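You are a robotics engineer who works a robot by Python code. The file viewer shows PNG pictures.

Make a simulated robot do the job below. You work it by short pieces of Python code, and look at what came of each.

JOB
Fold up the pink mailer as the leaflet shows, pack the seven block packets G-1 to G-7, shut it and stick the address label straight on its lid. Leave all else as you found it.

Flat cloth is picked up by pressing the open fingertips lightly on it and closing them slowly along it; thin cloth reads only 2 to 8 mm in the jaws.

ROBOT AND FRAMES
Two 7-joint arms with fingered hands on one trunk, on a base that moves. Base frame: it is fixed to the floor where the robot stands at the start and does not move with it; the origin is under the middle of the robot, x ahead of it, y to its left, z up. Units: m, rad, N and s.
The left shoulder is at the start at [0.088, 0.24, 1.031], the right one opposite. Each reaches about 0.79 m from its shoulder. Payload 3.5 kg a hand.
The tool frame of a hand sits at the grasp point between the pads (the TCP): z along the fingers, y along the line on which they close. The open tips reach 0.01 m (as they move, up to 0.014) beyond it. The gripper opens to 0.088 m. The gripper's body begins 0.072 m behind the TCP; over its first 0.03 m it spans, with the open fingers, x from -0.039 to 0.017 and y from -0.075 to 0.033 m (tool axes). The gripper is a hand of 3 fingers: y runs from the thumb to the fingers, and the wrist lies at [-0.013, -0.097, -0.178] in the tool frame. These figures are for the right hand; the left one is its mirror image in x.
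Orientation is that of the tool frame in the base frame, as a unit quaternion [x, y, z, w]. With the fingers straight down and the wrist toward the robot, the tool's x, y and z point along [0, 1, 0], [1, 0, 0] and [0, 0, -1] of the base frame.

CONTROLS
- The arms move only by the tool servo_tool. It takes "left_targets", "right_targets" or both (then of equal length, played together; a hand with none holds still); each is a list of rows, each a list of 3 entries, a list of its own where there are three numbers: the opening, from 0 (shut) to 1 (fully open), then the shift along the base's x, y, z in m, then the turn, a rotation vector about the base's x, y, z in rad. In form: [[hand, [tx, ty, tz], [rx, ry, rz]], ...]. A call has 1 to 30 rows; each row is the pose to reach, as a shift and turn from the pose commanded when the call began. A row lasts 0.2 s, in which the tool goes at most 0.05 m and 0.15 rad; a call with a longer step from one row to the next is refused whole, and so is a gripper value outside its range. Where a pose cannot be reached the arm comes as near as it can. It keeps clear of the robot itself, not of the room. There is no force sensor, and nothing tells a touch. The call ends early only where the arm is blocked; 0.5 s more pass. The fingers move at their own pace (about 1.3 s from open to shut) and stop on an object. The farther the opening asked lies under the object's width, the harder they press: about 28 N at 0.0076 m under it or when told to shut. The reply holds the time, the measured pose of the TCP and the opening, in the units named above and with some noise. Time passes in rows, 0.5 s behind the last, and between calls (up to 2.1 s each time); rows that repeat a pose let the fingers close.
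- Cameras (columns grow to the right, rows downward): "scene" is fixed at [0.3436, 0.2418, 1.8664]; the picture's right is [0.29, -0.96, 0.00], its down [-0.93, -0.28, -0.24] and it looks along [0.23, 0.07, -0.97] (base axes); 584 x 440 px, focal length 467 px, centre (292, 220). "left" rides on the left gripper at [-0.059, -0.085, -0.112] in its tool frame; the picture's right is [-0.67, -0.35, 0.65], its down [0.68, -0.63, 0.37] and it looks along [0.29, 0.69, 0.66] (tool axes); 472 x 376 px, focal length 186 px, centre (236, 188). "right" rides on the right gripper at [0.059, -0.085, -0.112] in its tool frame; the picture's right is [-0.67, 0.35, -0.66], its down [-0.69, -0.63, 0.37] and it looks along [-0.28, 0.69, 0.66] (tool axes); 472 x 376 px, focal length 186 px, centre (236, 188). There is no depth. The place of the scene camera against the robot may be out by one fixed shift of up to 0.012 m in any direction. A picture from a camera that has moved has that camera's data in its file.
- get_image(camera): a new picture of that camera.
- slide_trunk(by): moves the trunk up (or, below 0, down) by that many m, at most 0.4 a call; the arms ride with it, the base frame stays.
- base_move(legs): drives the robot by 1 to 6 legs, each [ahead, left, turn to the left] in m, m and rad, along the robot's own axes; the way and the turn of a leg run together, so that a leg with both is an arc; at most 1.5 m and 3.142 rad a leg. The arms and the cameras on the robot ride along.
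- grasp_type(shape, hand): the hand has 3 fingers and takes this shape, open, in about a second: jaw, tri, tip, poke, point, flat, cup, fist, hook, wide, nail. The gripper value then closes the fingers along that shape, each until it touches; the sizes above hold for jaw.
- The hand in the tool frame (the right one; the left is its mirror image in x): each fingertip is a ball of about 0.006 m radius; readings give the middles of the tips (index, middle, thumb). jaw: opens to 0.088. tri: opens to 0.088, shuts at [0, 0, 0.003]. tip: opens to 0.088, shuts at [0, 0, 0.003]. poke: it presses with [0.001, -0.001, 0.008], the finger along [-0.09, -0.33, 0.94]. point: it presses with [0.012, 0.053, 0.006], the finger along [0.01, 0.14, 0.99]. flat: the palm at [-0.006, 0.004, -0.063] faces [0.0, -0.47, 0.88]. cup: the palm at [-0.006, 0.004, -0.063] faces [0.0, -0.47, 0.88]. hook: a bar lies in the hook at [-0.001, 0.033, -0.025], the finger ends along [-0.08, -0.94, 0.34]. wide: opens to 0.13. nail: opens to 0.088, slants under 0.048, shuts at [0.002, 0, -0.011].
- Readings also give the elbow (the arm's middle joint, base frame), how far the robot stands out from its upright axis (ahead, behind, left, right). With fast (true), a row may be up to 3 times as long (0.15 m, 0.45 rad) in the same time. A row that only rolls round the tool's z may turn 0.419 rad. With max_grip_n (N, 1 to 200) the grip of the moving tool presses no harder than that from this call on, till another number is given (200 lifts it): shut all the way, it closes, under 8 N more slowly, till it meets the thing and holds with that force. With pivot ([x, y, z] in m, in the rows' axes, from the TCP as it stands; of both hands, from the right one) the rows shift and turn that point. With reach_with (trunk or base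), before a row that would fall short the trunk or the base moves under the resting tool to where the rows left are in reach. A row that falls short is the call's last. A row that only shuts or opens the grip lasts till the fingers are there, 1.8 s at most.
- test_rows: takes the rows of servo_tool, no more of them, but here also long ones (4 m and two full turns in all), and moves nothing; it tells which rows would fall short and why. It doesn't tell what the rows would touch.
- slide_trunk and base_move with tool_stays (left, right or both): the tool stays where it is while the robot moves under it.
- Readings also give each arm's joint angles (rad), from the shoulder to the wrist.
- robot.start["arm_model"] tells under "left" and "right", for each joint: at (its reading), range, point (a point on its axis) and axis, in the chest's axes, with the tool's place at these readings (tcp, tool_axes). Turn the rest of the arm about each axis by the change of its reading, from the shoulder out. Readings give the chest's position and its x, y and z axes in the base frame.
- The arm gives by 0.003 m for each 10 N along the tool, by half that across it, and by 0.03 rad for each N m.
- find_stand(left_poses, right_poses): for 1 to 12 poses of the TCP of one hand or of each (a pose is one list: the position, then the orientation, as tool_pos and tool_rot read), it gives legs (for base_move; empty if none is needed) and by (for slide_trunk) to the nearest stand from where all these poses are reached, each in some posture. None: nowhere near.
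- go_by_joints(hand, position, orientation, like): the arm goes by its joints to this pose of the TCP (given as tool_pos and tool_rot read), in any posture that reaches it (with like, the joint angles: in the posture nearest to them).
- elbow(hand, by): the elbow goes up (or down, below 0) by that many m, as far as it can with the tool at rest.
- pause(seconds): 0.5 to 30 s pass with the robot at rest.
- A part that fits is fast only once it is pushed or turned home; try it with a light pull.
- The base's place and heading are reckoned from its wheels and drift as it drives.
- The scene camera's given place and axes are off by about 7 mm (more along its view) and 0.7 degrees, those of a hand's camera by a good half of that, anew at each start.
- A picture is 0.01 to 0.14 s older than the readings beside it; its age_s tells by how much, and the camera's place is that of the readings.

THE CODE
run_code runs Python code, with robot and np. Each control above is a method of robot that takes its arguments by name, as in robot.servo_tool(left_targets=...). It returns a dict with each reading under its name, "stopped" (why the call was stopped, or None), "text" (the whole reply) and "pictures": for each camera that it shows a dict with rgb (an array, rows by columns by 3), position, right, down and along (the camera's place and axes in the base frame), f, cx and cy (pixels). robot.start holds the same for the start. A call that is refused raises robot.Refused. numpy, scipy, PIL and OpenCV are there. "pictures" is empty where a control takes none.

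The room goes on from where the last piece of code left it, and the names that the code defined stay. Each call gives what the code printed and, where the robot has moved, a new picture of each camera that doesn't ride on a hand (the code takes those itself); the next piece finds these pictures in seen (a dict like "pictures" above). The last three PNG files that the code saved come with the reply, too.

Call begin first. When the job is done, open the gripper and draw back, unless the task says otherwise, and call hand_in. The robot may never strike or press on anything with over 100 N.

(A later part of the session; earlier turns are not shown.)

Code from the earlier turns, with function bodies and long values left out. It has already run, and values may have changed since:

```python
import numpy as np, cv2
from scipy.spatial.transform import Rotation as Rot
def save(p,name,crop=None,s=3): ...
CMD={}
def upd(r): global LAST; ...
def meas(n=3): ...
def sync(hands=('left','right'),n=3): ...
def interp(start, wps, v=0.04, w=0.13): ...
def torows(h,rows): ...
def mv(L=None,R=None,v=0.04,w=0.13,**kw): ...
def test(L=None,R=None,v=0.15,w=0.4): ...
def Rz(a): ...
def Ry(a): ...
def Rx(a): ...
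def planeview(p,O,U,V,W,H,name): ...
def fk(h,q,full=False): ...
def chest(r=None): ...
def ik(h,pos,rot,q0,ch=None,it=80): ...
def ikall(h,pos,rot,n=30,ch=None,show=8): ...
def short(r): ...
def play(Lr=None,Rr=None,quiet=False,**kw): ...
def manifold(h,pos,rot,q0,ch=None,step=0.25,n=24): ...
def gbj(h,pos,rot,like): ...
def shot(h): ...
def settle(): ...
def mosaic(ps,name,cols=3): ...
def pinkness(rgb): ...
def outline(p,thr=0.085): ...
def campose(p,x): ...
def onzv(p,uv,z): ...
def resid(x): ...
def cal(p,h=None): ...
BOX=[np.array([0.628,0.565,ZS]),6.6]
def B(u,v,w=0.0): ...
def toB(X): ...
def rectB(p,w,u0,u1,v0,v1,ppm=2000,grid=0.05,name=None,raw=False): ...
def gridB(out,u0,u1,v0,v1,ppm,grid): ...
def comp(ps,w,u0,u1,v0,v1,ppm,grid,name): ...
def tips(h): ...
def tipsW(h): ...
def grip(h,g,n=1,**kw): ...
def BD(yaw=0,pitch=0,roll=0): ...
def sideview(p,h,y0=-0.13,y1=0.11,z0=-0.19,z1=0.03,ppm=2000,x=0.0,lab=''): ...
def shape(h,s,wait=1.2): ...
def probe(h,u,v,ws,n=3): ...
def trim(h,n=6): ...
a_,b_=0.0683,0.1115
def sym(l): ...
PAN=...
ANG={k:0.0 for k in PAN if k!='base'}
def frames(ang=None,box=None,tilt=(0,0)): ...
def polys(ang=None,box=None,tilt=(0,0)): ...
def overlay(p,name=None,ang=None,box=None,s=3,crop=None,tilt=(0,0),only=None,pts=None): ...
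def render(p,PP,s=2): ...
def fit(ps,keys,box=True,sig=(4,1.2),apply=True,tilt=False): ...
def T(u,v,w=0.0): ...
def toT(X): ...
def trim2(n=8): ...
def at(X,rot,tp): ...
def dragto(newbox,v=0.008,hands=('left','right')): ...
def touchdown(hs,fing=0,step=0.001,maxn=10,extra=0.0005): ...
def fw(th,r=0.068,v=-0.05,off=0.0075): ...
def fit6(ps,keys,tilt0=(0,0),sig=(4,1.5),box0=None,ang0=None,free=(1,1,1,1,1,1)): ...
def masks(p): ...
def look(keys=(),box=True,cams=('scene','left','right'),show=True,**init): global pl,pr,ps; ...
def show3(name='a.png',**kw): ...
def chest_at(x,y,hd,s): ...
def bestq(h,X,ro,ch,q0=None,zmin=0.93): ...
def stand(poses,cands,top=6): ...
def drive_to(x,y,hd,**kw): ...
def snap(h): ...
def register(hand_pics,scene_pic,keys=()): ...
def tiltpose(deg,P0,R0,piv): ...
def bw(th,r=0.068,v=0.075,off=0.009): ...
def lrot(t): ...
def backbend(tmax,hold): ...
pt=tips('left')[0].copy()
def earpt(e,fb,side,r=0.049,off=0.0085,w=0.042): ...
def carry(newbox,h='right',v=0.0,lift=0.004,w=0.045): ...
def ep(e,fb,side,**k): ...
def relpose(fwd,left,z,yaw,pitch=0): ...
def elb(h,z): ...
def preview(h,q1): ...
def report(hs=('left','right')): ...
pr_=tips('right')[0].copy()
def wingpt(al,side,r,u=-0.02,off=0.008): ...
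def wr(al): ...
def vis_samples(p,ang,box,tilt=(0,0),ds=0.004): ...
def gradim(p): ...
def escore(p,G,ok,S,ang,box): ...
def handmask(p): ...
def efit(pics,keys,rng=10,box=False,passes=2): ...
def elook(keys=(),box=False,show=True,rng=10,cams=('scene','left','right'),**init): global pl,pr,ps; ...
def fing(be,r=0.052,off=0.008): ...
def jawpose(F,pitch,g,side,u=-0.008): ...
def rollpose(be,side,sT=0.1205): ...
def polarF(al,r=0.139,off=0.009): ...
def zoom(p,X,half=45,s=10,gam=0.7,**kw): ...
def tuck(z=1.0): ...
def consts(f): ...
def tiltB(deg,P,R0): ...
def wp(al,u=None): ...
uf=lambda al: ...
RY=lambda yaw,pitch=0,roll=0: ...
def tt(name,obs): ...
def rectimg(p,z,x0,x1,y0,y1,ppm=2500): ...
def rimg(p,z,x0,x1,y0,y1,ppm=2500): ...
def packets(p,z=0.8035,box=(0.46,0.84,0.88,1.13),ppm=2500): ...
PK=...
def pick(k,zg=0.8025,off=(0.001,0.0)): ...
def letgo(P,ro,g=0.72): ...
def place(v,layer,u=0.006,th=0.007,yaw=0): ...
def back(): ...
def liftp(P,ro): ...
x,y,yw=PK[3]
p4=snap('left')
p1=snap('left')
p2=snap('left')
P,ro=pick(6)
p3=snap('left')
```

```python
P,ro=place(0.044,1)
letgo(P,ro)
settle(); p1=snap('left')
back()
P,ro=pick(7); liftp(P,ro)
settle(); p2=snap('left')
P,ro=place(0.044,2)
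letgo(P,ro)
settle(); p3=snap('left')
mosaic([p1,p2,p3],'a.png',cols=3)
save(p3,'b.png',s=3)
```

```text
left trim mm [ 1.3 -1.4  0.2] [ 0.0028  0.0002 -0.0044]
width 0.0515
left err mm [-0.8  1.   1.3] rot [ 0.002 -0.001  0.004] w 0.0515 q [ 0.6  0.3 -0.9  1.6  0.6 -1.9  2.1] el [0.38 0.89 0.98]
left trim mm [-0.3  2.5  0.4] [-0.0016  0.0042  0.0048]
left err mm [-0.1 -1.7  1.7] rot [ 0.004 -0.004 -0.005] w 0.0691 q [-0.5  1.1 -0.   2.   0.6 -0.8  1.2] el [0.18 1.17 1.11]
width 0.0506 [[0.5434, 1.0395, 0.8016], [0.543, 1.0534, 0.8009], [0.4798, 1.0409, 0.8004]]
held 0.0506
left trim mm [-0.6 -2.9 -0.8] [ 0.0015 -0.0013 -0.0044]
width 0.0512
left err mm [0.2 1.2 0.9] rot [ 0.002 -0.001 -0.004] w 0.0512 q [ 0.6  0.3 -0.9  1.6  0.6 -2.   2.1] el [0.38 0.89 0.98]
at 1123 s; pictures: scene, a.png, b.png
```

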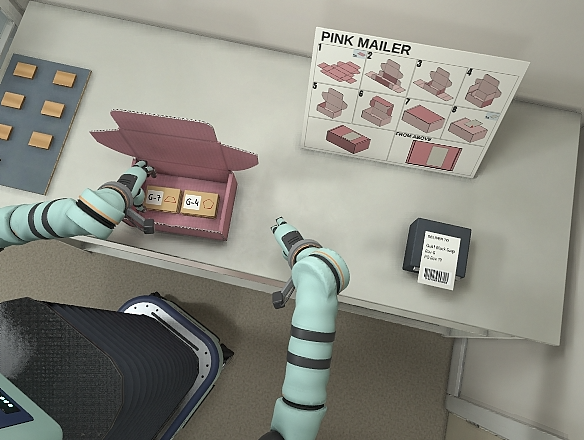

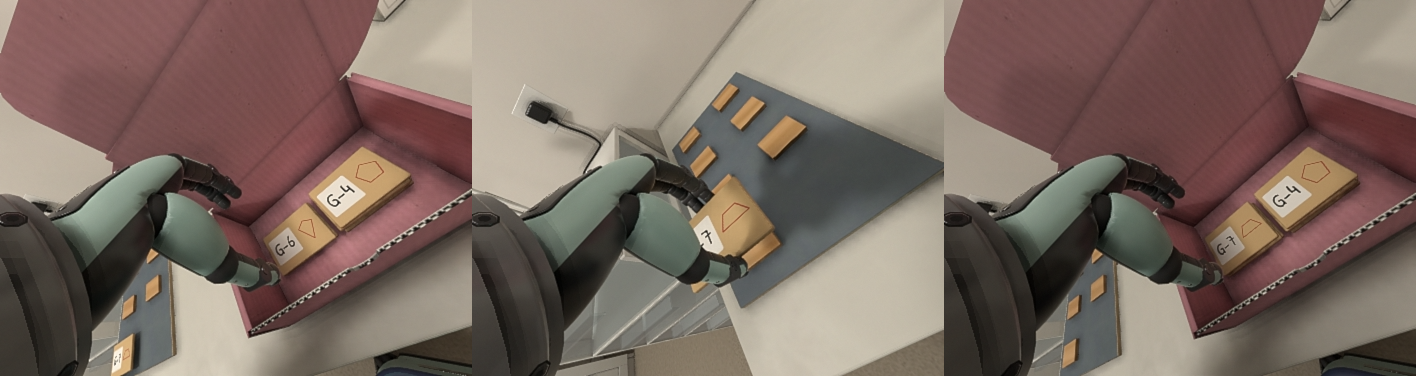

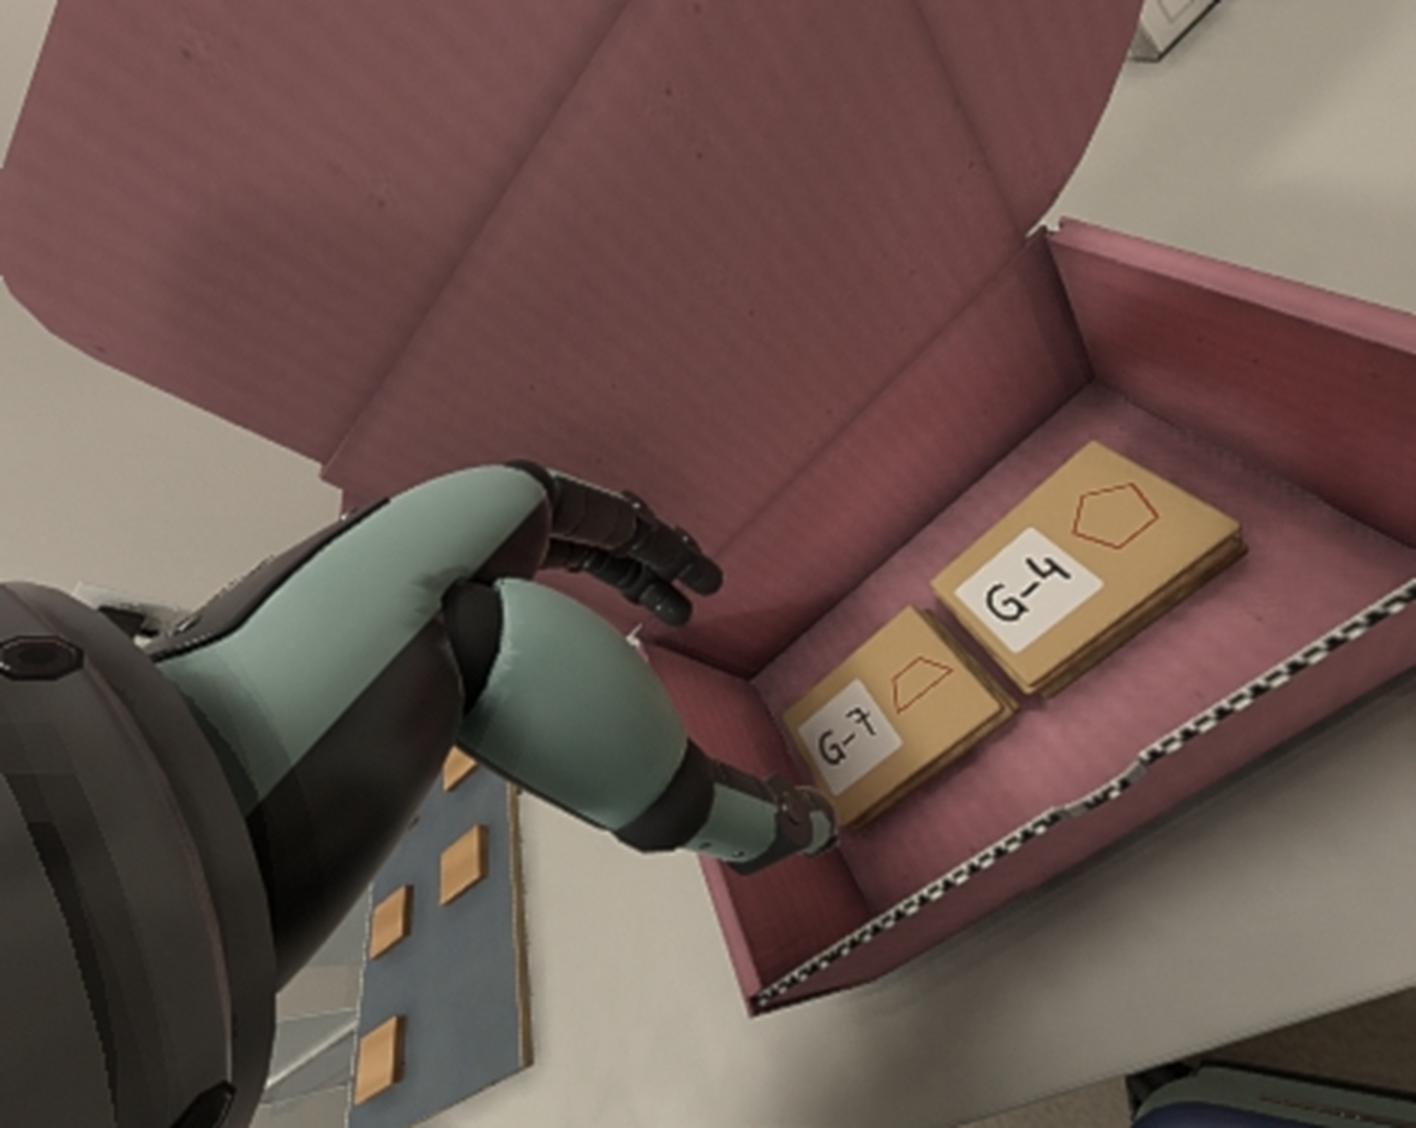

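```python
for k in ('lid','duL','tuck','inL','back'): print(k,[np.round(x,4).tolist() if isinstance(x,np.ndarray) else x for x in PAN[k]])
def Bv(d): return Rz(BOX[1]).apply(np.asarray(d,float))
def lidF(phi,beta=None):
    beta=ANG['back'] if beta is None else beta
    f,b=np.radians(phi),np.radians(beta)
    return np.array([a_+0.0817*np.cos(b),0,0.0817*np.sin(b)]),np.array([-np.cos(f),0,np.sin(f)]),np.array([np.sin(f),0,np.cos(f)])
Vv=np.array([0,1.0,0])
def twotip(Pt,Pf,z,xo=0.0):
    # box coords -> (pos,rot,g)
    y=Pf-Pt; D=np.linalg.norm(y); y=y/D; z=np.asarray(z,float); z=z-y*(z@y); z/=np.linalg.norm(z); x=np.cross(y,z)
    ro=Rz(BOX[1])*Rot.from_matrix(np.stack([x,y,z],1))
    c=(Pt+Pf)/2-0.0025*z-xo*x
    return (B(*c),ro,float(np.clip((D/2-0.0065)/0.044,0,1)))
def tuckfork(th,phi=95.6,beta=None,d=0.05,vv=0.078,inc=15,gap=0.0,li=None):
    H,L,N=lidF(phi,beta); C=H+0.134*L; t=np.radians(th)
    Tt=L*np.cos(t)-N*np.sin(t); Nt=N*np.cos(t)+L*np.sin(t)
    li=float(np.interp(th,(0,70),(-0.006,-0.015))) if li is None else li
    Pt=C+d*Tt+(0.0085+gap)*Nt+vv*Vv; Pf=C+li*L-(0.0065+gap)*N+vv*Vv
    i=np.radians(np.interp(th,(0,100),(inc,0)))
    return twotip(Pt,Pf,-Vv*np.cos(i)+Nt*np.sin(i))
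def flappt(th,phi,side,l=0.085,d=0.052,off=0.0085,beta=None):
    H,L,N=lidF(phi,beta); t=np.radians(th); S=side*Vv
    F=S*np.cos(t)-N*np.sin(t); Nf=N*np.cos(t)+S*np.sin(t)
    return H+l*L+0.102*S+d*F+off*Nf
def sidegrip(phi,th,side,beta=90,lf=0.105,lt=0.095,d=0.035,s=0.025,gap=0.0):
    H,L,N=lidF(phi,beta); S=side*Vv
    Pt=flappt(th,phi,side,lt,d,0.0085,beta); Pf=H+lf*L+(0.102-s)*S+(0.0085+gap)*N
    y=Pf-Pt; z=np.cross(L,y)*1.0
    if z@S>0: z=-z
    return twotip(Pt,Pf,z)
poses=[('left',)+tuckfork(0)[:2],('left',)+tuckfork(105)[:2],('right',B(-0.035,-0.05,0.005),BD(80)),('left',B(-0.035,0.05,0.005),BD(-80)),
 ('left',at(B(*flappt(0,95.6,1)),BD(-85,-15),pt),BD(-85,-15)),('right',at(B(*flappt(0,95.6,-1)),BD(85,-15),pr_),BD(85,-15)),
 ('left',)+sidegrip(95,60,1,85)[:2],('right',)+sidegrip(95,60,-1,85)[:2],('left',)+sidegrip(38,95,1)[:2],('right',)+sidegrip(38,95,-1)[:2]]
for p in poses: print(p[0],np.round(toB(p[1]),3),'wrist',np.round(toB(p[1]+p[2].apply([0,-0.097,-0.178])),3))
cands=[(BOX[0][0]-D*np.cos(np.radians(8.7)),BOX[0][1]-D*np.sin(np.radians(8.7))+dy,8.7+dh,s) for D in (0.45,0.50,0.55) for dy,dh in ((0,0),) for s in (0.0,0.06,0.12,0.17)]
stand(poses,cands,top=12)
```

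```text
lid ['back', (0.0817, 0), (1, 0), [(0, 0.102), (0.134, 0.102), (0.134, -0.102), (0, -0.102)]]
duL ['lid', (0, 0.102), (0, 1), [(0, -0.002), (0.015, -0.005), (0.035, -0.016), (0.055, -0.035), (0.072, -0.06), (0.072, -0.102), (0, -0.127)]]
tuck ['lid', (0.134, 0), (1, 0), [(0, 0.0977), (0.058, 0.0965), (0.07, 0.091), (0.0754, 0.079), (0.0754, -0.079), (0.07, -0.091), (0.058, -0.0965), (0, -0.0977)]]
inL ['spL', (0.0066, 0), (1, 0), [(0, 0.066), (0.079, 0.063), (0.079, 0.048), (0.0813, 0.047), (0.0813, 0.026), (0.079, 0.025), (0.079, -0.025), (0.0813, -0.026), (0.0813, -0.047), (0.079, -0.048), (0.079, -0.063), (0, -0.066)]]
back ['base', (0.0683, 0), (1, 0), [(0, 0.1096), (0.0817, 0.1096), (0.0817, -0.1096), (0, -0.1096)]]
left [0.091 0.08  0.237] wrist [0.083 0.253 0.343]
left [0.059 0.08  0.208] wrist [-0.033  0.258  0.239]
right [-0.035 -0.05   0.005] wrist [-0.052 -0.146  0.183]
left [-0.035  0.05   0.005] wrist [-0.052  0.146  0.183]
left [0.099 0.205 0.151] wrist [0.086 0.344 0.298]
right [ 0.099 -0.205  0.152] wrist [ 0.087 -0.345  0.299]
left [0.077 0.103 0.182] wrist [0.167 0.283 0.158]
right [ 0.077 -0.103  0.182] wrist [ 0.167 -0.283  0.158]
left [-0.018  0.094  0.134] wrist [0.01  0.295 0.141]
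right [-0.018 -0.094  0.134] wrist [ 0.01  -0.295  0.141]
-0.22 (np.float64(0.0626474921997881), np.float64(0.49159224698546744), 8.7, 0.0) [ 0.02  0.26  0.65  0.65  0.47  0.48 -0.22]
-0.23 (np.float64(0.11207218654022227), np.float64(0.4991552879978284), 8.7, 0.06) [ 0.14  0.25  0.65  0.65  0.59  0.6   0.05  0.04 -0.23]
-0.31 (np.float64(0.0626474921997881), np.float64(0.49159224698546744), 8.7, 0.17) [ 0.28  0.62  0.72  0.72 -0.31]
-0.35 (np.float64(0.013222797859353874), np.float64(0.4840292059731065), 8.7, 0.17) [-0.35]
-0.8 (np.float64(0.11207218654022227), np.float64(0.4991552879978284), 8.7, 0.0) [ 0.02  0.29  0.45  0.45  0.4   0.4  -0.8 ]
-1.1 (np.float64(0.013222797859353874), np.float64(0.4840292059731065), 8.7, 0.12) [ 0.22  0.69  0.76  0.76 -1.1 ]
-1.13 (np.float64(0.0626474921997881), np.float64(0.49159224698546744), 8.7, 0.06) [ 0.13  0.31  0.8   0.8   0.61  0.61 -1.13]
-1.16 (np.float64(0.11207218654022227), np.float64(0.4991552879978284), 8.7, 0.12) [ 0.22  0.46  0.8   0.8   0.71  0.71 -1.16]
-1.19 (np.float64(0.013222797859353874), np.float64(0.4840292059731065), 8.7, 0.0) [ 0.02  0.26  0.8   0.8   0.43  0.44 -1.19]
-1.58 (np.float64(0.013222797859353874), np.float64(0.4840292059731065), 8.7, 0.06) [ 0.1   0.43  0.8   0.8   0.19  0.19 -1.58]
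-1.59 (np.float64(0.0626474921997881), np.float64(0.49159224698546744), 8.7, 0.12) [ 0.23  0.61  0.8   0.8   0.34  0.35 -1.59]
-1.6 (np.float64(0.11207218654022227), np.float64(0.4991552879978284), 8.7, 0.17) [ 0.27  0.62  0.8   0.8   0.44  0.45 -1.6 ]
at 1123 s; pictures: none, as the robot has not moved
```

```python
def tuckpt(th,phi,d,v,off=0.0085,beta=90):
    H,L,N=lidF(phi,beta); C=H+0.134*L; t=np.radians(th)
    return C+d*(L*np.cos(t)-N*np.sin(t))+off*(N*np.cos(t)+L*np.sin(t))+v*Vv
def idxthumb(Pt,Pi,z,side):
    # index at x=-side*0.005 ; iterate for the mid-finger point
    Pf=Pi.copy()
    for _ in range(3):
        P,ro,g=twotip(Pt,Pf,z); xb=Rz(-BOX[1]).apply(ro.apply([1,0,0])); Pf=Pi+side*0.005*xb
    return P,ro,g
def grip2(phi,thf,tht,side,beta=90,lt=0.092,d=0.03,dt=0.024,vv=0.078,up=0.0):
    Pt=flappt(thf,phi,side,lt,d,0.0085,beta); Pi=tuckpt(tht,phi,dt,side*vv,0.0085+up,beta)
    return idxthumb(Pt,Pi,-side*Vv,side)
def frontgrip(phi,tht,v=0.0,lf=0.10,d=0.05,gap=0.0,beta=90):
    H,L,N=lidF(phi,beta)
    Pf=H+lf*L+(0.0085+gap)*N+v*Vv; Pt=tuckpt(tht,phi,d,v,0.0085,beta)
    y=Pf-Pt; z=np.array([y[2],0,-y[0]])
    return twotip(Pt,Pf,z)
fp=lambda th,phi,side:(at(B(*flappt(th,phi,side,0.062,0.055)),BD(-90*side,-30),pt if side>0 else pr_),BD(-90*side,-30))
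G={'tuck':[('left',)+tuckfork(t)[:2] for t in (0,50,105)]+[('right',B(-0.035,-0.05,0.005),BD(80))],
   'flap':[('left',)+fp(0,95.6,1),('left',)+fp(97,92,1),('right',B(-0.035,-0.05,0.005),BD(80))],
   'two':[('left',)+grip2(95,58,67,1,85)[:2],('left',)+grip2(55,95,78,1)[:2],('left',)+grip2(42,95,78,1,lt=0.105,d=0.02)[:2]],
   'front':[('right',)+frontgrip(42,67)[:2],('right',)+frontgrip(36,112)[:2],('right',)+frontgrip(15,100)[:2],('left',B(0.085,0.03,0.05),BD(-90,-20))]}
cands=[(round(BOX[0][0]-D*np.cos(np.radians(8.7)),3),round(BOX[0][1]-D*np.sin(np.radians(8.7)),3),8.7,s) for D in (0.45,0.50,0.55) for s in (-0.06,0.0,0.06,0.12,0.17)]
for k,ps_ in G.items():
    print(k)
    for p in ps_: print('  ',p[0],np.round(toB(p[1]),3),'wrist',np.round(toB(p[1]+p[2].apply([0,-0.097,-0.178])),3))
    stand(ps_,cands,top=7)
```

```text
tuck
   left [0.091 0.08  0.237] wrist [0.083 0.253 0.343]
   left [0.069 0.08  0.23 ] wrist [0.014 0.257 0.312]
   left [0.059 0.08  0.208] wrist [-0.033  0.258  0.239]
   right [-0.035 -0.05   0.005] wrist [-0.052 -0.146  0.183]
0.28 (np.float64(0.063), np.float64(0.492), 8.7, 0.17) [0.28 0.8  0.62 0.72]
0.27 (np.float64(0.112), np.float64(0.499), 8.7, 0.17) [0.27 0.71 0.62 0.8 ]
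0.22 (np.float64(0.063), np.float64(0.492), 8.7, 0.12) [0.22 0.67 0.61 0.8 ]
0.22 (np.float64(0.013), np.float64(0.484), 8.7, 0.12) [0.22 0.78 0.69 0.75]
0.22 (np.float64(0.112), np.float64(0.499), 8.7, 0.12) [0.22 0.54 0.46 0.8 ]
0.14 (np.float64(0.112), np.float64(0.499), 8.7, 0.06) [0.14 0.42 0.25 0.65]
0.13 (np.float64(0.063), np.float64(0.492), 8.7, 0.06) [0.13 0.55 0.31 0.8 ]
flap
   left [0.101 0.202 0.116] wrist [0.101 0.375 0.222]
   left [0.033 0.149 0.119] wrist [0.033 0.322 0.225]
   right [-0.035 -0.05   0.005] wrist [-0.052 -0.146  0.183]
0.41 (np.float64(0.112), np.float64(0.499), 8.7, 0.12) [0.41 0.64 0.8 ]
0.4 (np.float64(0.112), np.float64(0.499), 8.7, 0.06) [0.4  0.44 0.65]
0.37 (np.float64(0.063), np.float64(0.492), 8.7, 0.06) [0.37 0.45 0.8 ]
0.22 (np.float64(0.013), np.float64(0.484), 8.7, 0.0) [0.22 0.26 0.8 ]
0.17 (np.float64(0.063), np.float64(0.492), 8.7, 0.0) [0.17 0.23 0.65]
0.17 (np.float64(0.112), np.float64(0.499), 8.7, 0.0) [0.17 0.26 0.45]
0.02 (np.float64(0.013), np.float64(0.484), 8.7, -0.06) [0.02 0.05 0.75]
two
   left [0.069 0.104 0.205] wrist [0.076 0.303 0.24 ]
   left [-0.02   0.095  0.167] wrist [-0.019  0.298  0.165]
   left [-0.039  0.095  0.153] wrist [-0.057  0.296  0.173]
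0.37 (np.float64(0.112), np.float64(0.499), 8.7, 0.17) [0.4  0.37 0.8 ]
0.19 (np.float64(0.063), np.float64(0.492), 8.7, 0.12) [0.37 0.19 0.26]
0.11 (np.float64(0.112), np.float64(0.499), 8.7, 0.12) [0.54 0.11 0.29]
-0.17 (np.float64(0.013), np.float64(0.484), 8.7, 0.06) [ 0.3  -0.17]
-0.19 (np.float64(0.112), np.float64(0.499), 8.7, 0.06) [ 0.21 -0.19]
-0.21 (np.float64(0.063), np.float64(0.492), 8.7, 0.06) [ 0.41 -0.21]
-0.22 (np.float64(0.013), np.float64(0.484), 8.7, -0.06) [-0.22]
front
   right [-0.04  -0.     0.159] wrist [-0.13 -0.    0.34]
   right [-0.035 -0.     0.133] wrist [-0.212 -0.     0.232]
   right [-0.052 -0.     0.093] wrist [-0.247 -0.     0.149]
   left [0.085 0.03  0.05 ] wrist [0.085 0.182 0.184]
0.5 (np.float64(0.112), np.float64(0.499), 8.7, 0.12) [0.53 0.5  0.63 0.56]
0.33 (np.float64(0.063), np.float64(0.492), 8.7, 0.06) [0.61 0.35 0.33 0.57]
0.18 (np.float64(0.013), np.float64(0.484), 8.7, 0.0) [0.73 0.31 0.18 0.49]
0.1 (np.float64(0.063), np.float64(0.492), 8.7, 0.12) [0.73 0.63 0.73 0.1 ]
0.08 (np.float64(0.013), np.float64(0.484), 8.7, 0.06) [0.79 0.59 0.57 0.08]
0.08 (np.float64(0.112), np.float64(0.499), 8.7, 0.17) [0.71 0.69 0.73 0.08]
-0.29 (np.float64(0.112), np.float64(0.499), 8.7, 0.06) [ 0.47 -0.29]
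at 1123 s; pictures: none, as the robot has not moved
```

```python
mv(L=[(B(-0.03,0.10,0.14),BD(-10),0.5),(B(-0.02,0.24,0.16),BD(-40),0.5)],quiet=True)
tuck(1.0)
drive_to(0.11,0.499,8.7)
r=robot.slide_trunk(by=-0.03,tool_stays='both'); upd(r); sync()
report(); print(LAST['chest position'],LAST['trunk travel left (down, up)'])
```

```text
left err mm [-0.3  3.   1. ] rot [0.001 0.003 0.004] w 0.044 q [ 0.3  1.2 -0.2  2.3  1.5 -1.4  0.8] el [0.35 1.12 1.12]
right err mm [-0.7 -1.8  1. ] rot [-0.007 -0.002 -0.001] w 0.044 q [ 0.3  1.3 -0.2  2.3  1.5 -1.3  0.8] el [-0.    0.15  1.14]
left elbow [0.3322, 1.0596, 1.0161] [0.218, 0.773, 0.045, 2.337, 1.592, -1.944, 0.768] None []
right elbow [0.024, 0.2168, 1.0137] [0.208, 0.766, 0.072, 2.332, 1.599, -1.955, 0.749] None []
base None [] [0.1095, 0.5043, 0.143]
left err mm [0.1 0.  0.1] rot [0. 0. 0.] w 0.044 q [ 0.3  0.9  0.1  2.4  1.7 -2.   0.9] el [0.17 0.99 1.01]
right err mm [ 0.1  0.  -0.1] rot [-0.  0.  0.] w 0.044 q [ 0.3  0.9  0.1  2.4  1.7 -2.   0.9] el [0.3  0.06 1.01]
[0.1093, 0.5036, 1.1943] [-0.27, 0.185]
at 1137 s; pictures: scene
```

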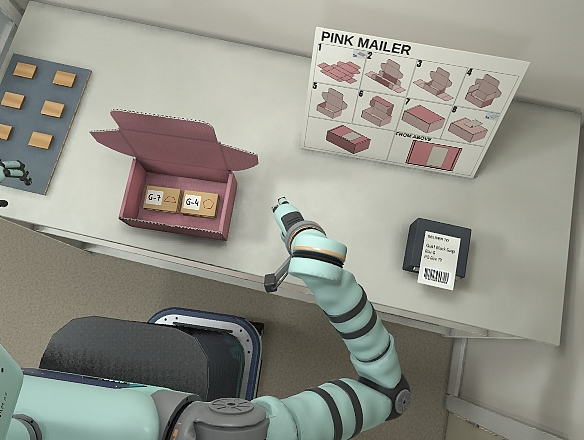

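```python
shape('left','tip')
Lw=[(B(-0.05,0.24,0.19),BD(-70,-25),0.6)]; Rw=[(B(-0.05,-0.22,0.17),BD(65,-15),0.6)]
test(L=Lw);test(R=Rw)
mv(L=Lw,R=Rw); trim2(); settle()
print(tips('left'))
pl=snap('left'); pr=snap('right'); ps=snap('scene')
print(BOX); register([pl,pr],ps); print(BOX)
elook(('back','lid','front'),box=True,rng=4)
print(BOX)
```

```text
3 rows: every row is in reach
left fingertips at the last pose, as now bent (base frame): [[0.492, 0.759, 0.993], [0.468, 0.819, 1.008], [0.449, 0.838, 0.951]]
2 rows: every row is in reach
right fingertips at the last pose, as now bent (base frame): [[0.544, 0.371, 0.958], [0.557, 0.367, 0.958], [0.532, 0.317, 0.943]]
left err mm [-0.4  2.6  0.1] rot [-0.003 -0.     0.006] w 0.0537 q [ 0.2  0.5  0.3  2.   2.1 -1.9 -0.2] el [0.16 0.92 0.94]
right err mm [0.1 0.3 0.9] rot [ 0.002  0.003 -0.   ] w 0.0528 q [ 0.2  0.6  0.2  2.1  1.9 -1.9 -0.1] el [0.28 0.13 0.95]
left trim [-0.5  2.6  0.1] [-0.003  -0.0001  0.0063]
right trim [-0.   0.3  1. ] [ 0.0021  0.0028 -0.0004]
[[ 0.0003  0.0321  0.0043]
 [ 0.0078 -0.0022 -0.0403]
 [ 0.     -0.0335  0.0032]]
[array([0.55689444, 0.56722266, 0.7835    ]), np.float64(8.689610646828319)]
fit {} [0.5586 0.5636 0.7835] 7.79 cost 587
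fit {} [0.5554 0.5653 0.7835] 8.28 cost 1034
shift mm [ 3.2 -1.7  0. ] deg -0.48
[array([0.55859703, 0.56359044, 0.7835    ]), np.float64(7.791545176216985)]
efit {'back': 85.9, 'lid': -1.0, 'front': 90.5} [0.5595 0.5607 0.7835] 8.09
[array([0.55949653, 0.56068556, 0.7835    ]), np.float64(8.091545176216986)]
at 1147 s; pictures: scene, a.png
```

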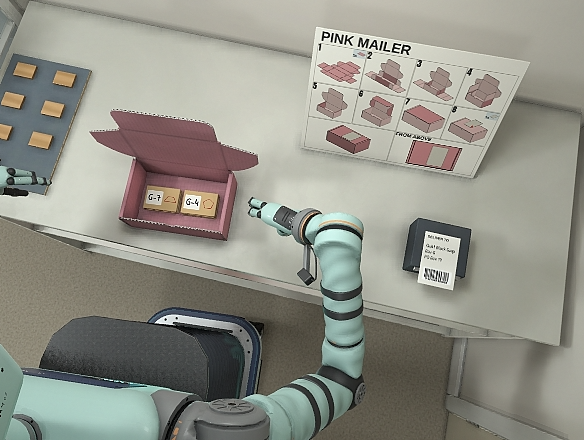

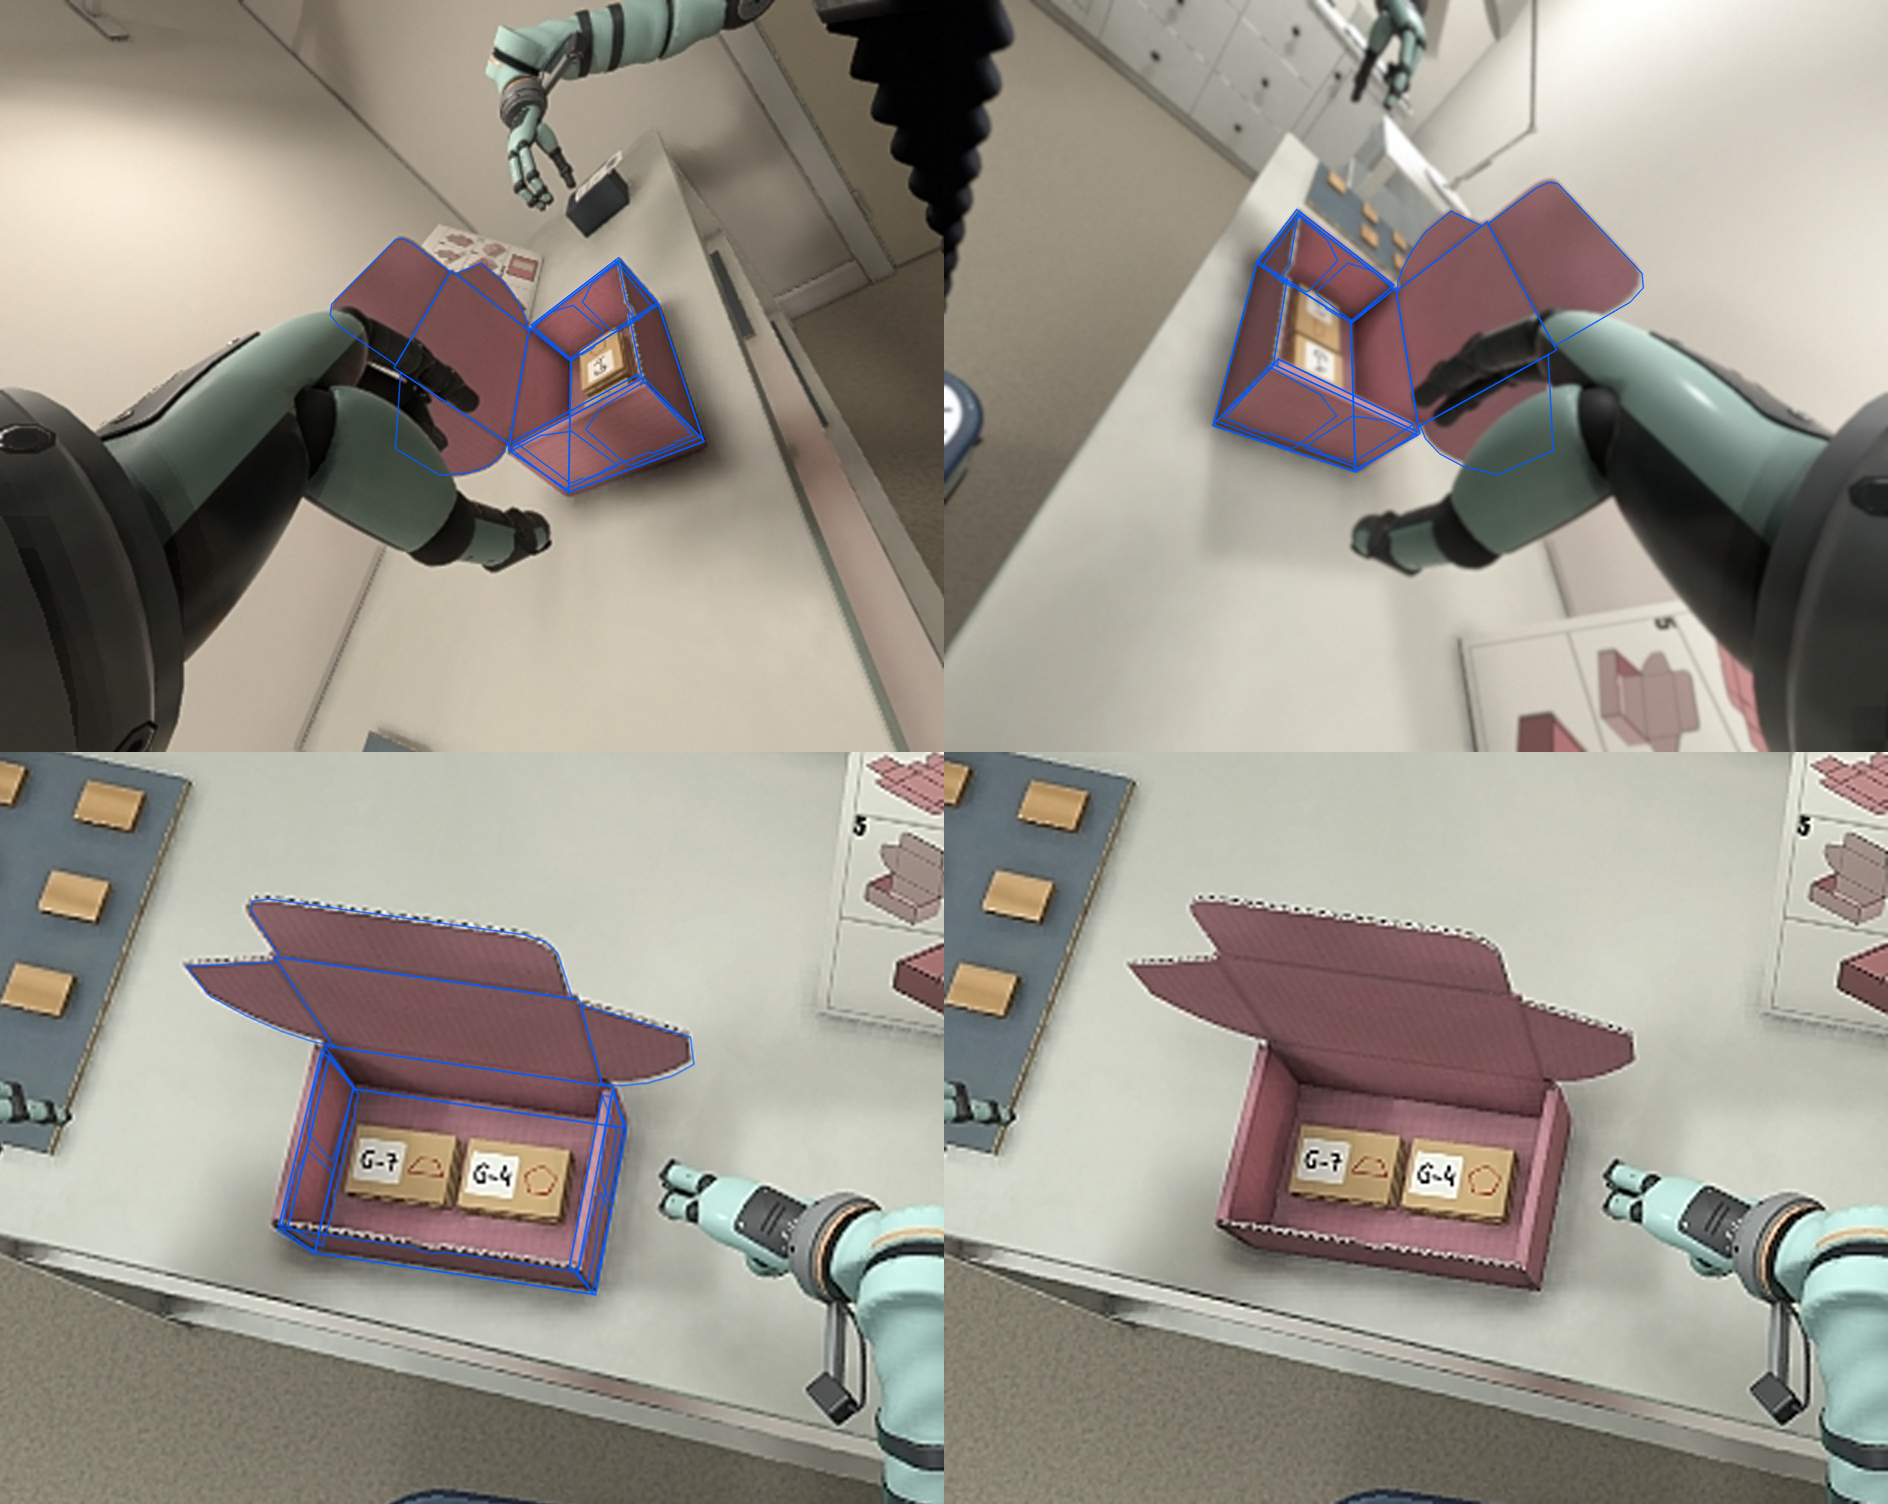

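```python
BOX[0]=np.array([0.5591,0.5622,0.7835]); BOX[1]=8.0
def holdpose(side,w): return (B(-0.0455,side*0.03,w),BD(-side*84,0,0),0.72)
Rw=[(B(-0.0455,-0.05,0.13),BD(84),0.72),holdpose(-1,0.11),holdpose(-1,0.02)]
test(R=Rw)
T0=tuckfork(0,phi=95.1,gap=0.007,vv=0.135); T1=tuckfork(0,phi=95.1,gap=0.005)
Lw=[(B(0.0,0.25,0.24),BD(-85,-50),0.6),(T0[0]+Bv([-0.0,0.07,0.0]),T0[1],T0[2]),T0]
test(L=Lw+[T1]+[tuckfork(t,phi=95.1) for t in (0,35,70,105)])
mv(R=Rw,v=0.03); trim('right')
mv(R=[holdpose(-1,0.003)],v=0.004)
print(np.round([toB(x) for x in tipsW('right')],4))
```

```text
4 rows: every row is in reach
right fingertips at the last pose, as now bent (base frame): [[0.512, 0.558, 0.799], [0.526, 0.559, 0.799], [0.52, 0.494, 0.8]]
18 rows: left hand would fall short: row 4, 5, 6, 7, 8, 9 (row 4: joint 5 at its end (1 is at the shoulder); short by 0.002 m and 0.07 rad; another posture of the arm reaches the last pose; with reach_with the robot looks for a place from which the rows are in reach)
left fingertips at the last pose, as now bent (base frame): [[0.635, 0.649, 0.981], [0.593, 0.688, 0.984], [0.573, 0.642, 1.001]]
right err mm [ 1.5  0.7 -2.3] rot [-0.004  0.004  0.001] w 0.0633 q [ 0.4  0.2 -0.4  1.7  1.4 -1.7 -0.3] el [0.32 0.25 0.92]
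right trim mm [ 1.5  0.8 -2. ] [-0.0041  0.0039  0.0011]
right err mm [-0.7  1.1  6.3] rot [ 0.006 -0.004  0.003] w 0.0632 q [ 0.4  0.2 -0.4  1.7  1.3 -1.7 -0.3] el [0.32 0.25 0.92]
[[-0.0467  0.0088  0.0054]
 [-0.0342  0.007   0.0068]
 [-0.0499 -0.0667  0.0064]]
at 1154 s; pictures: scene
```

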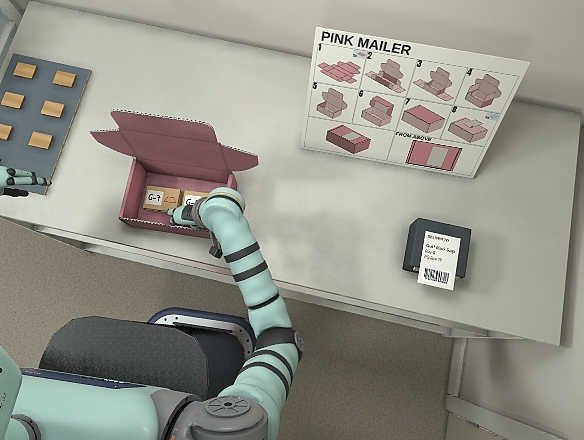

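```python
def sh(p,d): return (p[0]+Bv(d),)+tuple(p[1:])
T0=tuckfork(0,phi=95.1,gap=0.007,vv=0.135); T1=tuckfork(0,phi=95.1,gap=0.005)
A_=tuckfork(105,phi=95.1); M_=tuckfork(50,phi=95.1)
Lw=[(B(-0.02,0.25,0.21),BD(-30,0,0),0.6),(B(0.0,0.23,0.25),A_[1],0.6),(B(0.04,0.21,0.27),M_[1],0.6),sh(T0,[0,0.065,0.025]),T0]
def qpath(h,W,q=None):
    q=np.array(LAST[h+'_joint angles']) if q is None else q
    rows=interp(CMD[h],W,0.04,0.2)
    out=[]
    for r in rows:
        res=ik(h,r[0],r[1],q); q=res[0]; out.append(q)
    return np.array(out)
test(L=Lw+[T1]+[tuckfork(t,phi=95.1) for t in (0,35,70,105)])
for t in (0,50,105):
    p=tuckfork(t,phi=95.1); print(t,bestq('left',p[0],p[1],chest()))
```

```text
23 rows: every row is in reach
left fingertips at the last pose, as now bent (base frame): [[0.635, 0.649, 0.981], [0.593, 0.688, 0.984], [0.573, 0.642, 1.001]]
0 (np.float64(0.2514653645691971), array([ 1.30638869,  0.98524072, -1.25826732,  1.47974321,  2.61087464,
       -1.07762936,  2.69397213]), array([0.34444752, 0.95778803, 1.17570877]))
50 (np.float64(0.6111249695851391), array([ 0.7385654 ,  0.8363304 , -0.59598647,  1.76212089,  1.81804428,
       -1.00535135,  2.39084503]), array([0.27885966, 0.9598586 , 1.04428159]))
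105 (np.float64(0.5939161604408505), array([ 0.37831984,  0.42219031, -0.21376002,  1.77967553,  1.56087429,
       -0.89391616,  1.29212085]), array([0.21393158, 0.87175683, 0.932112  ]))
at 1154 s; pictures: scene
```

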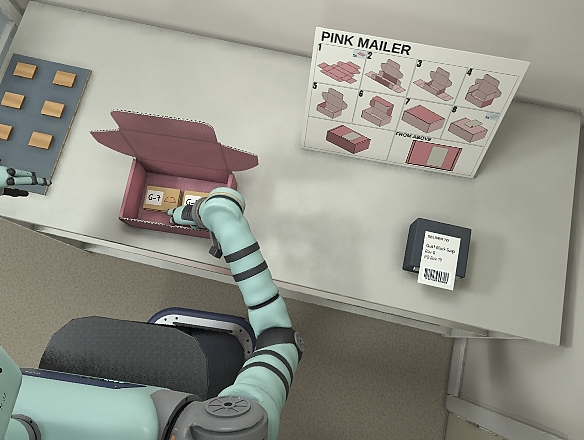

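```python
mv(L=Lw,v=0.03)
trim('left')
print(np.round([toB(x) for x in tipsW('left')],4))
elook((),box=False)
```

```text
left err mm [ 0.5 -1.2 -0.6] rot [ 0.004 -0.007  0.002] w 0.0519 q [ 1.1  0.9 -0.8  1.3  2.6 -1.6  3. ] el [0.33 0.96 1.13]
left trim mm [ 0.6 -1.5 -1.1] [ 0.002  -0.0056  0.001 ]
[[0.0733 0.1316 0.2094]
 [0.0757 0.1732 0.2469]
 [0.1065 0.133  0.2621]]
efit {} [0.5591 0.5622 0.7835] 8.0
at 1167 s; pictures: scene, a.png
```

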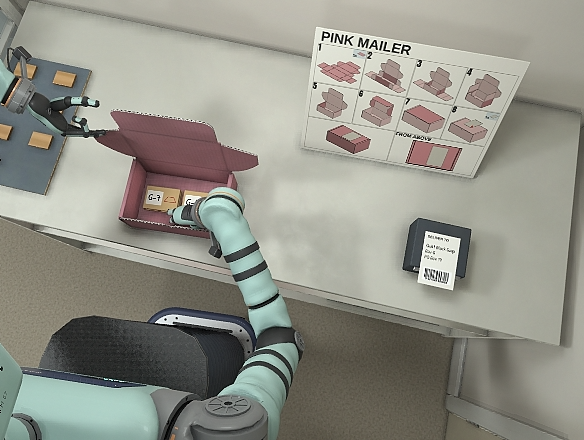

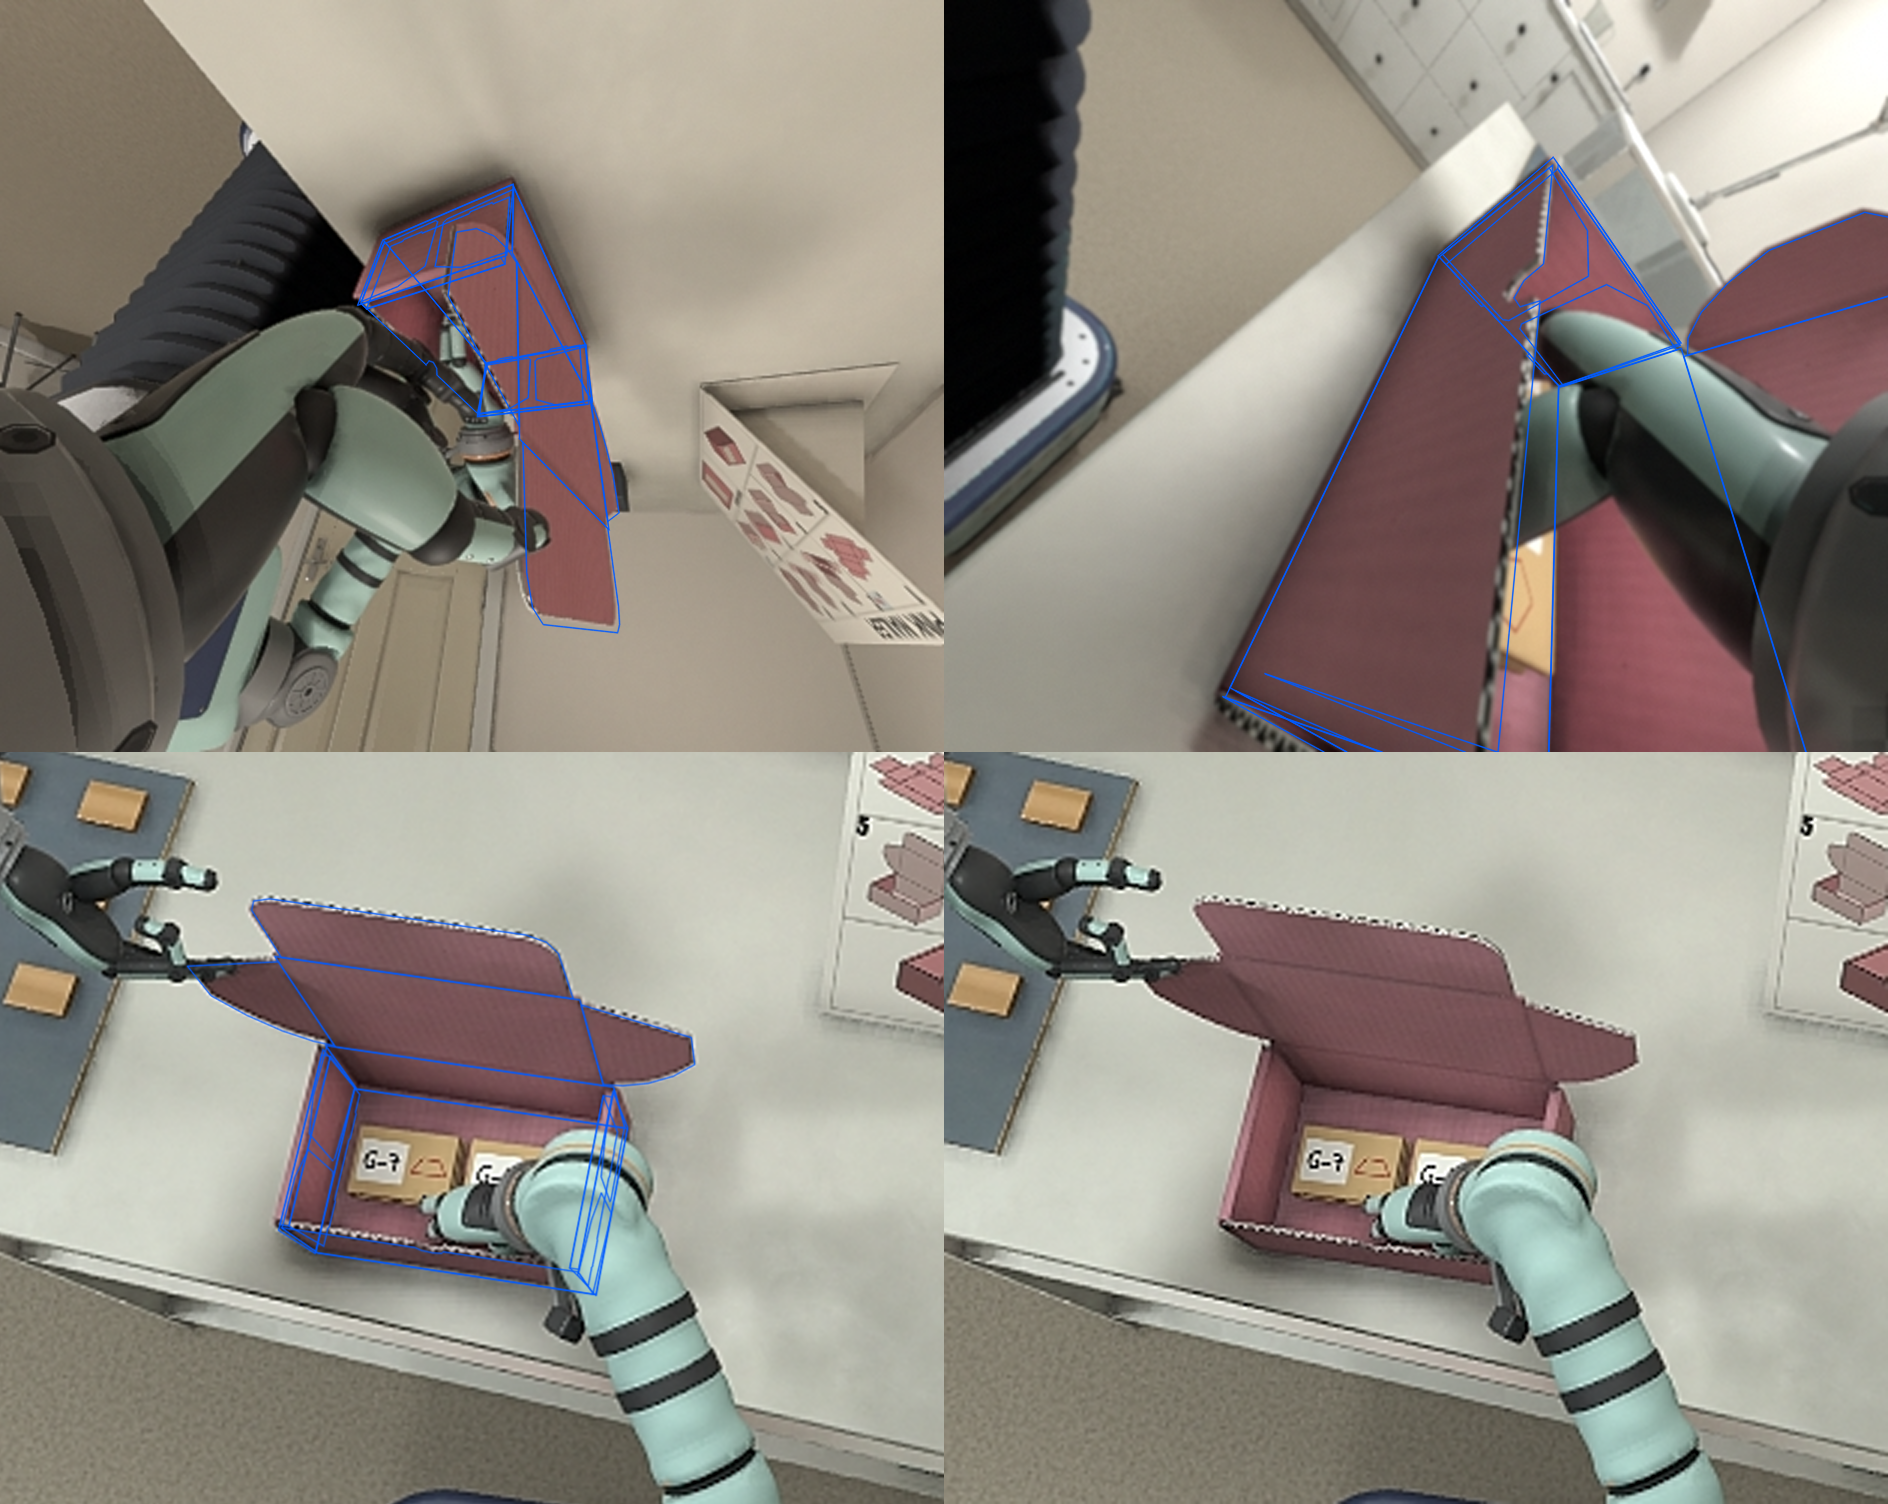

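```python
mv(L=[T1],v=0.015)
mv(L=[tuckfork(t,phi=95.1)+(2,) for t in range(0,56,9)],v=0.012)
elook(('back','lid','tuck'),rng=12,tuck=48,back=83,lid=5)
```

```text
left err mm [-0.2 -0.5  0.4] rot [-0.003  0.002 -0.001] w 0.049 q [ 1.1  0.9 -0.9  1.4  2.5 -1.4  3. ] el [0.35 0.94 1.13]
left err mm [-1.9  0.1  1. ] rot [-0.004  0.006  0.005] w 0.0435 q [ 0.8  0.9 -0.7  1.8  1.8 -0.9  2.3] el [0.28 0.97 1.06]
efit {'back': 81.0, 'lid': 5.0, 'tuck': 51.0} [0.5591 0.5622 0.7835] 8.0
at 1173 s; pictures: scene, a.png
```

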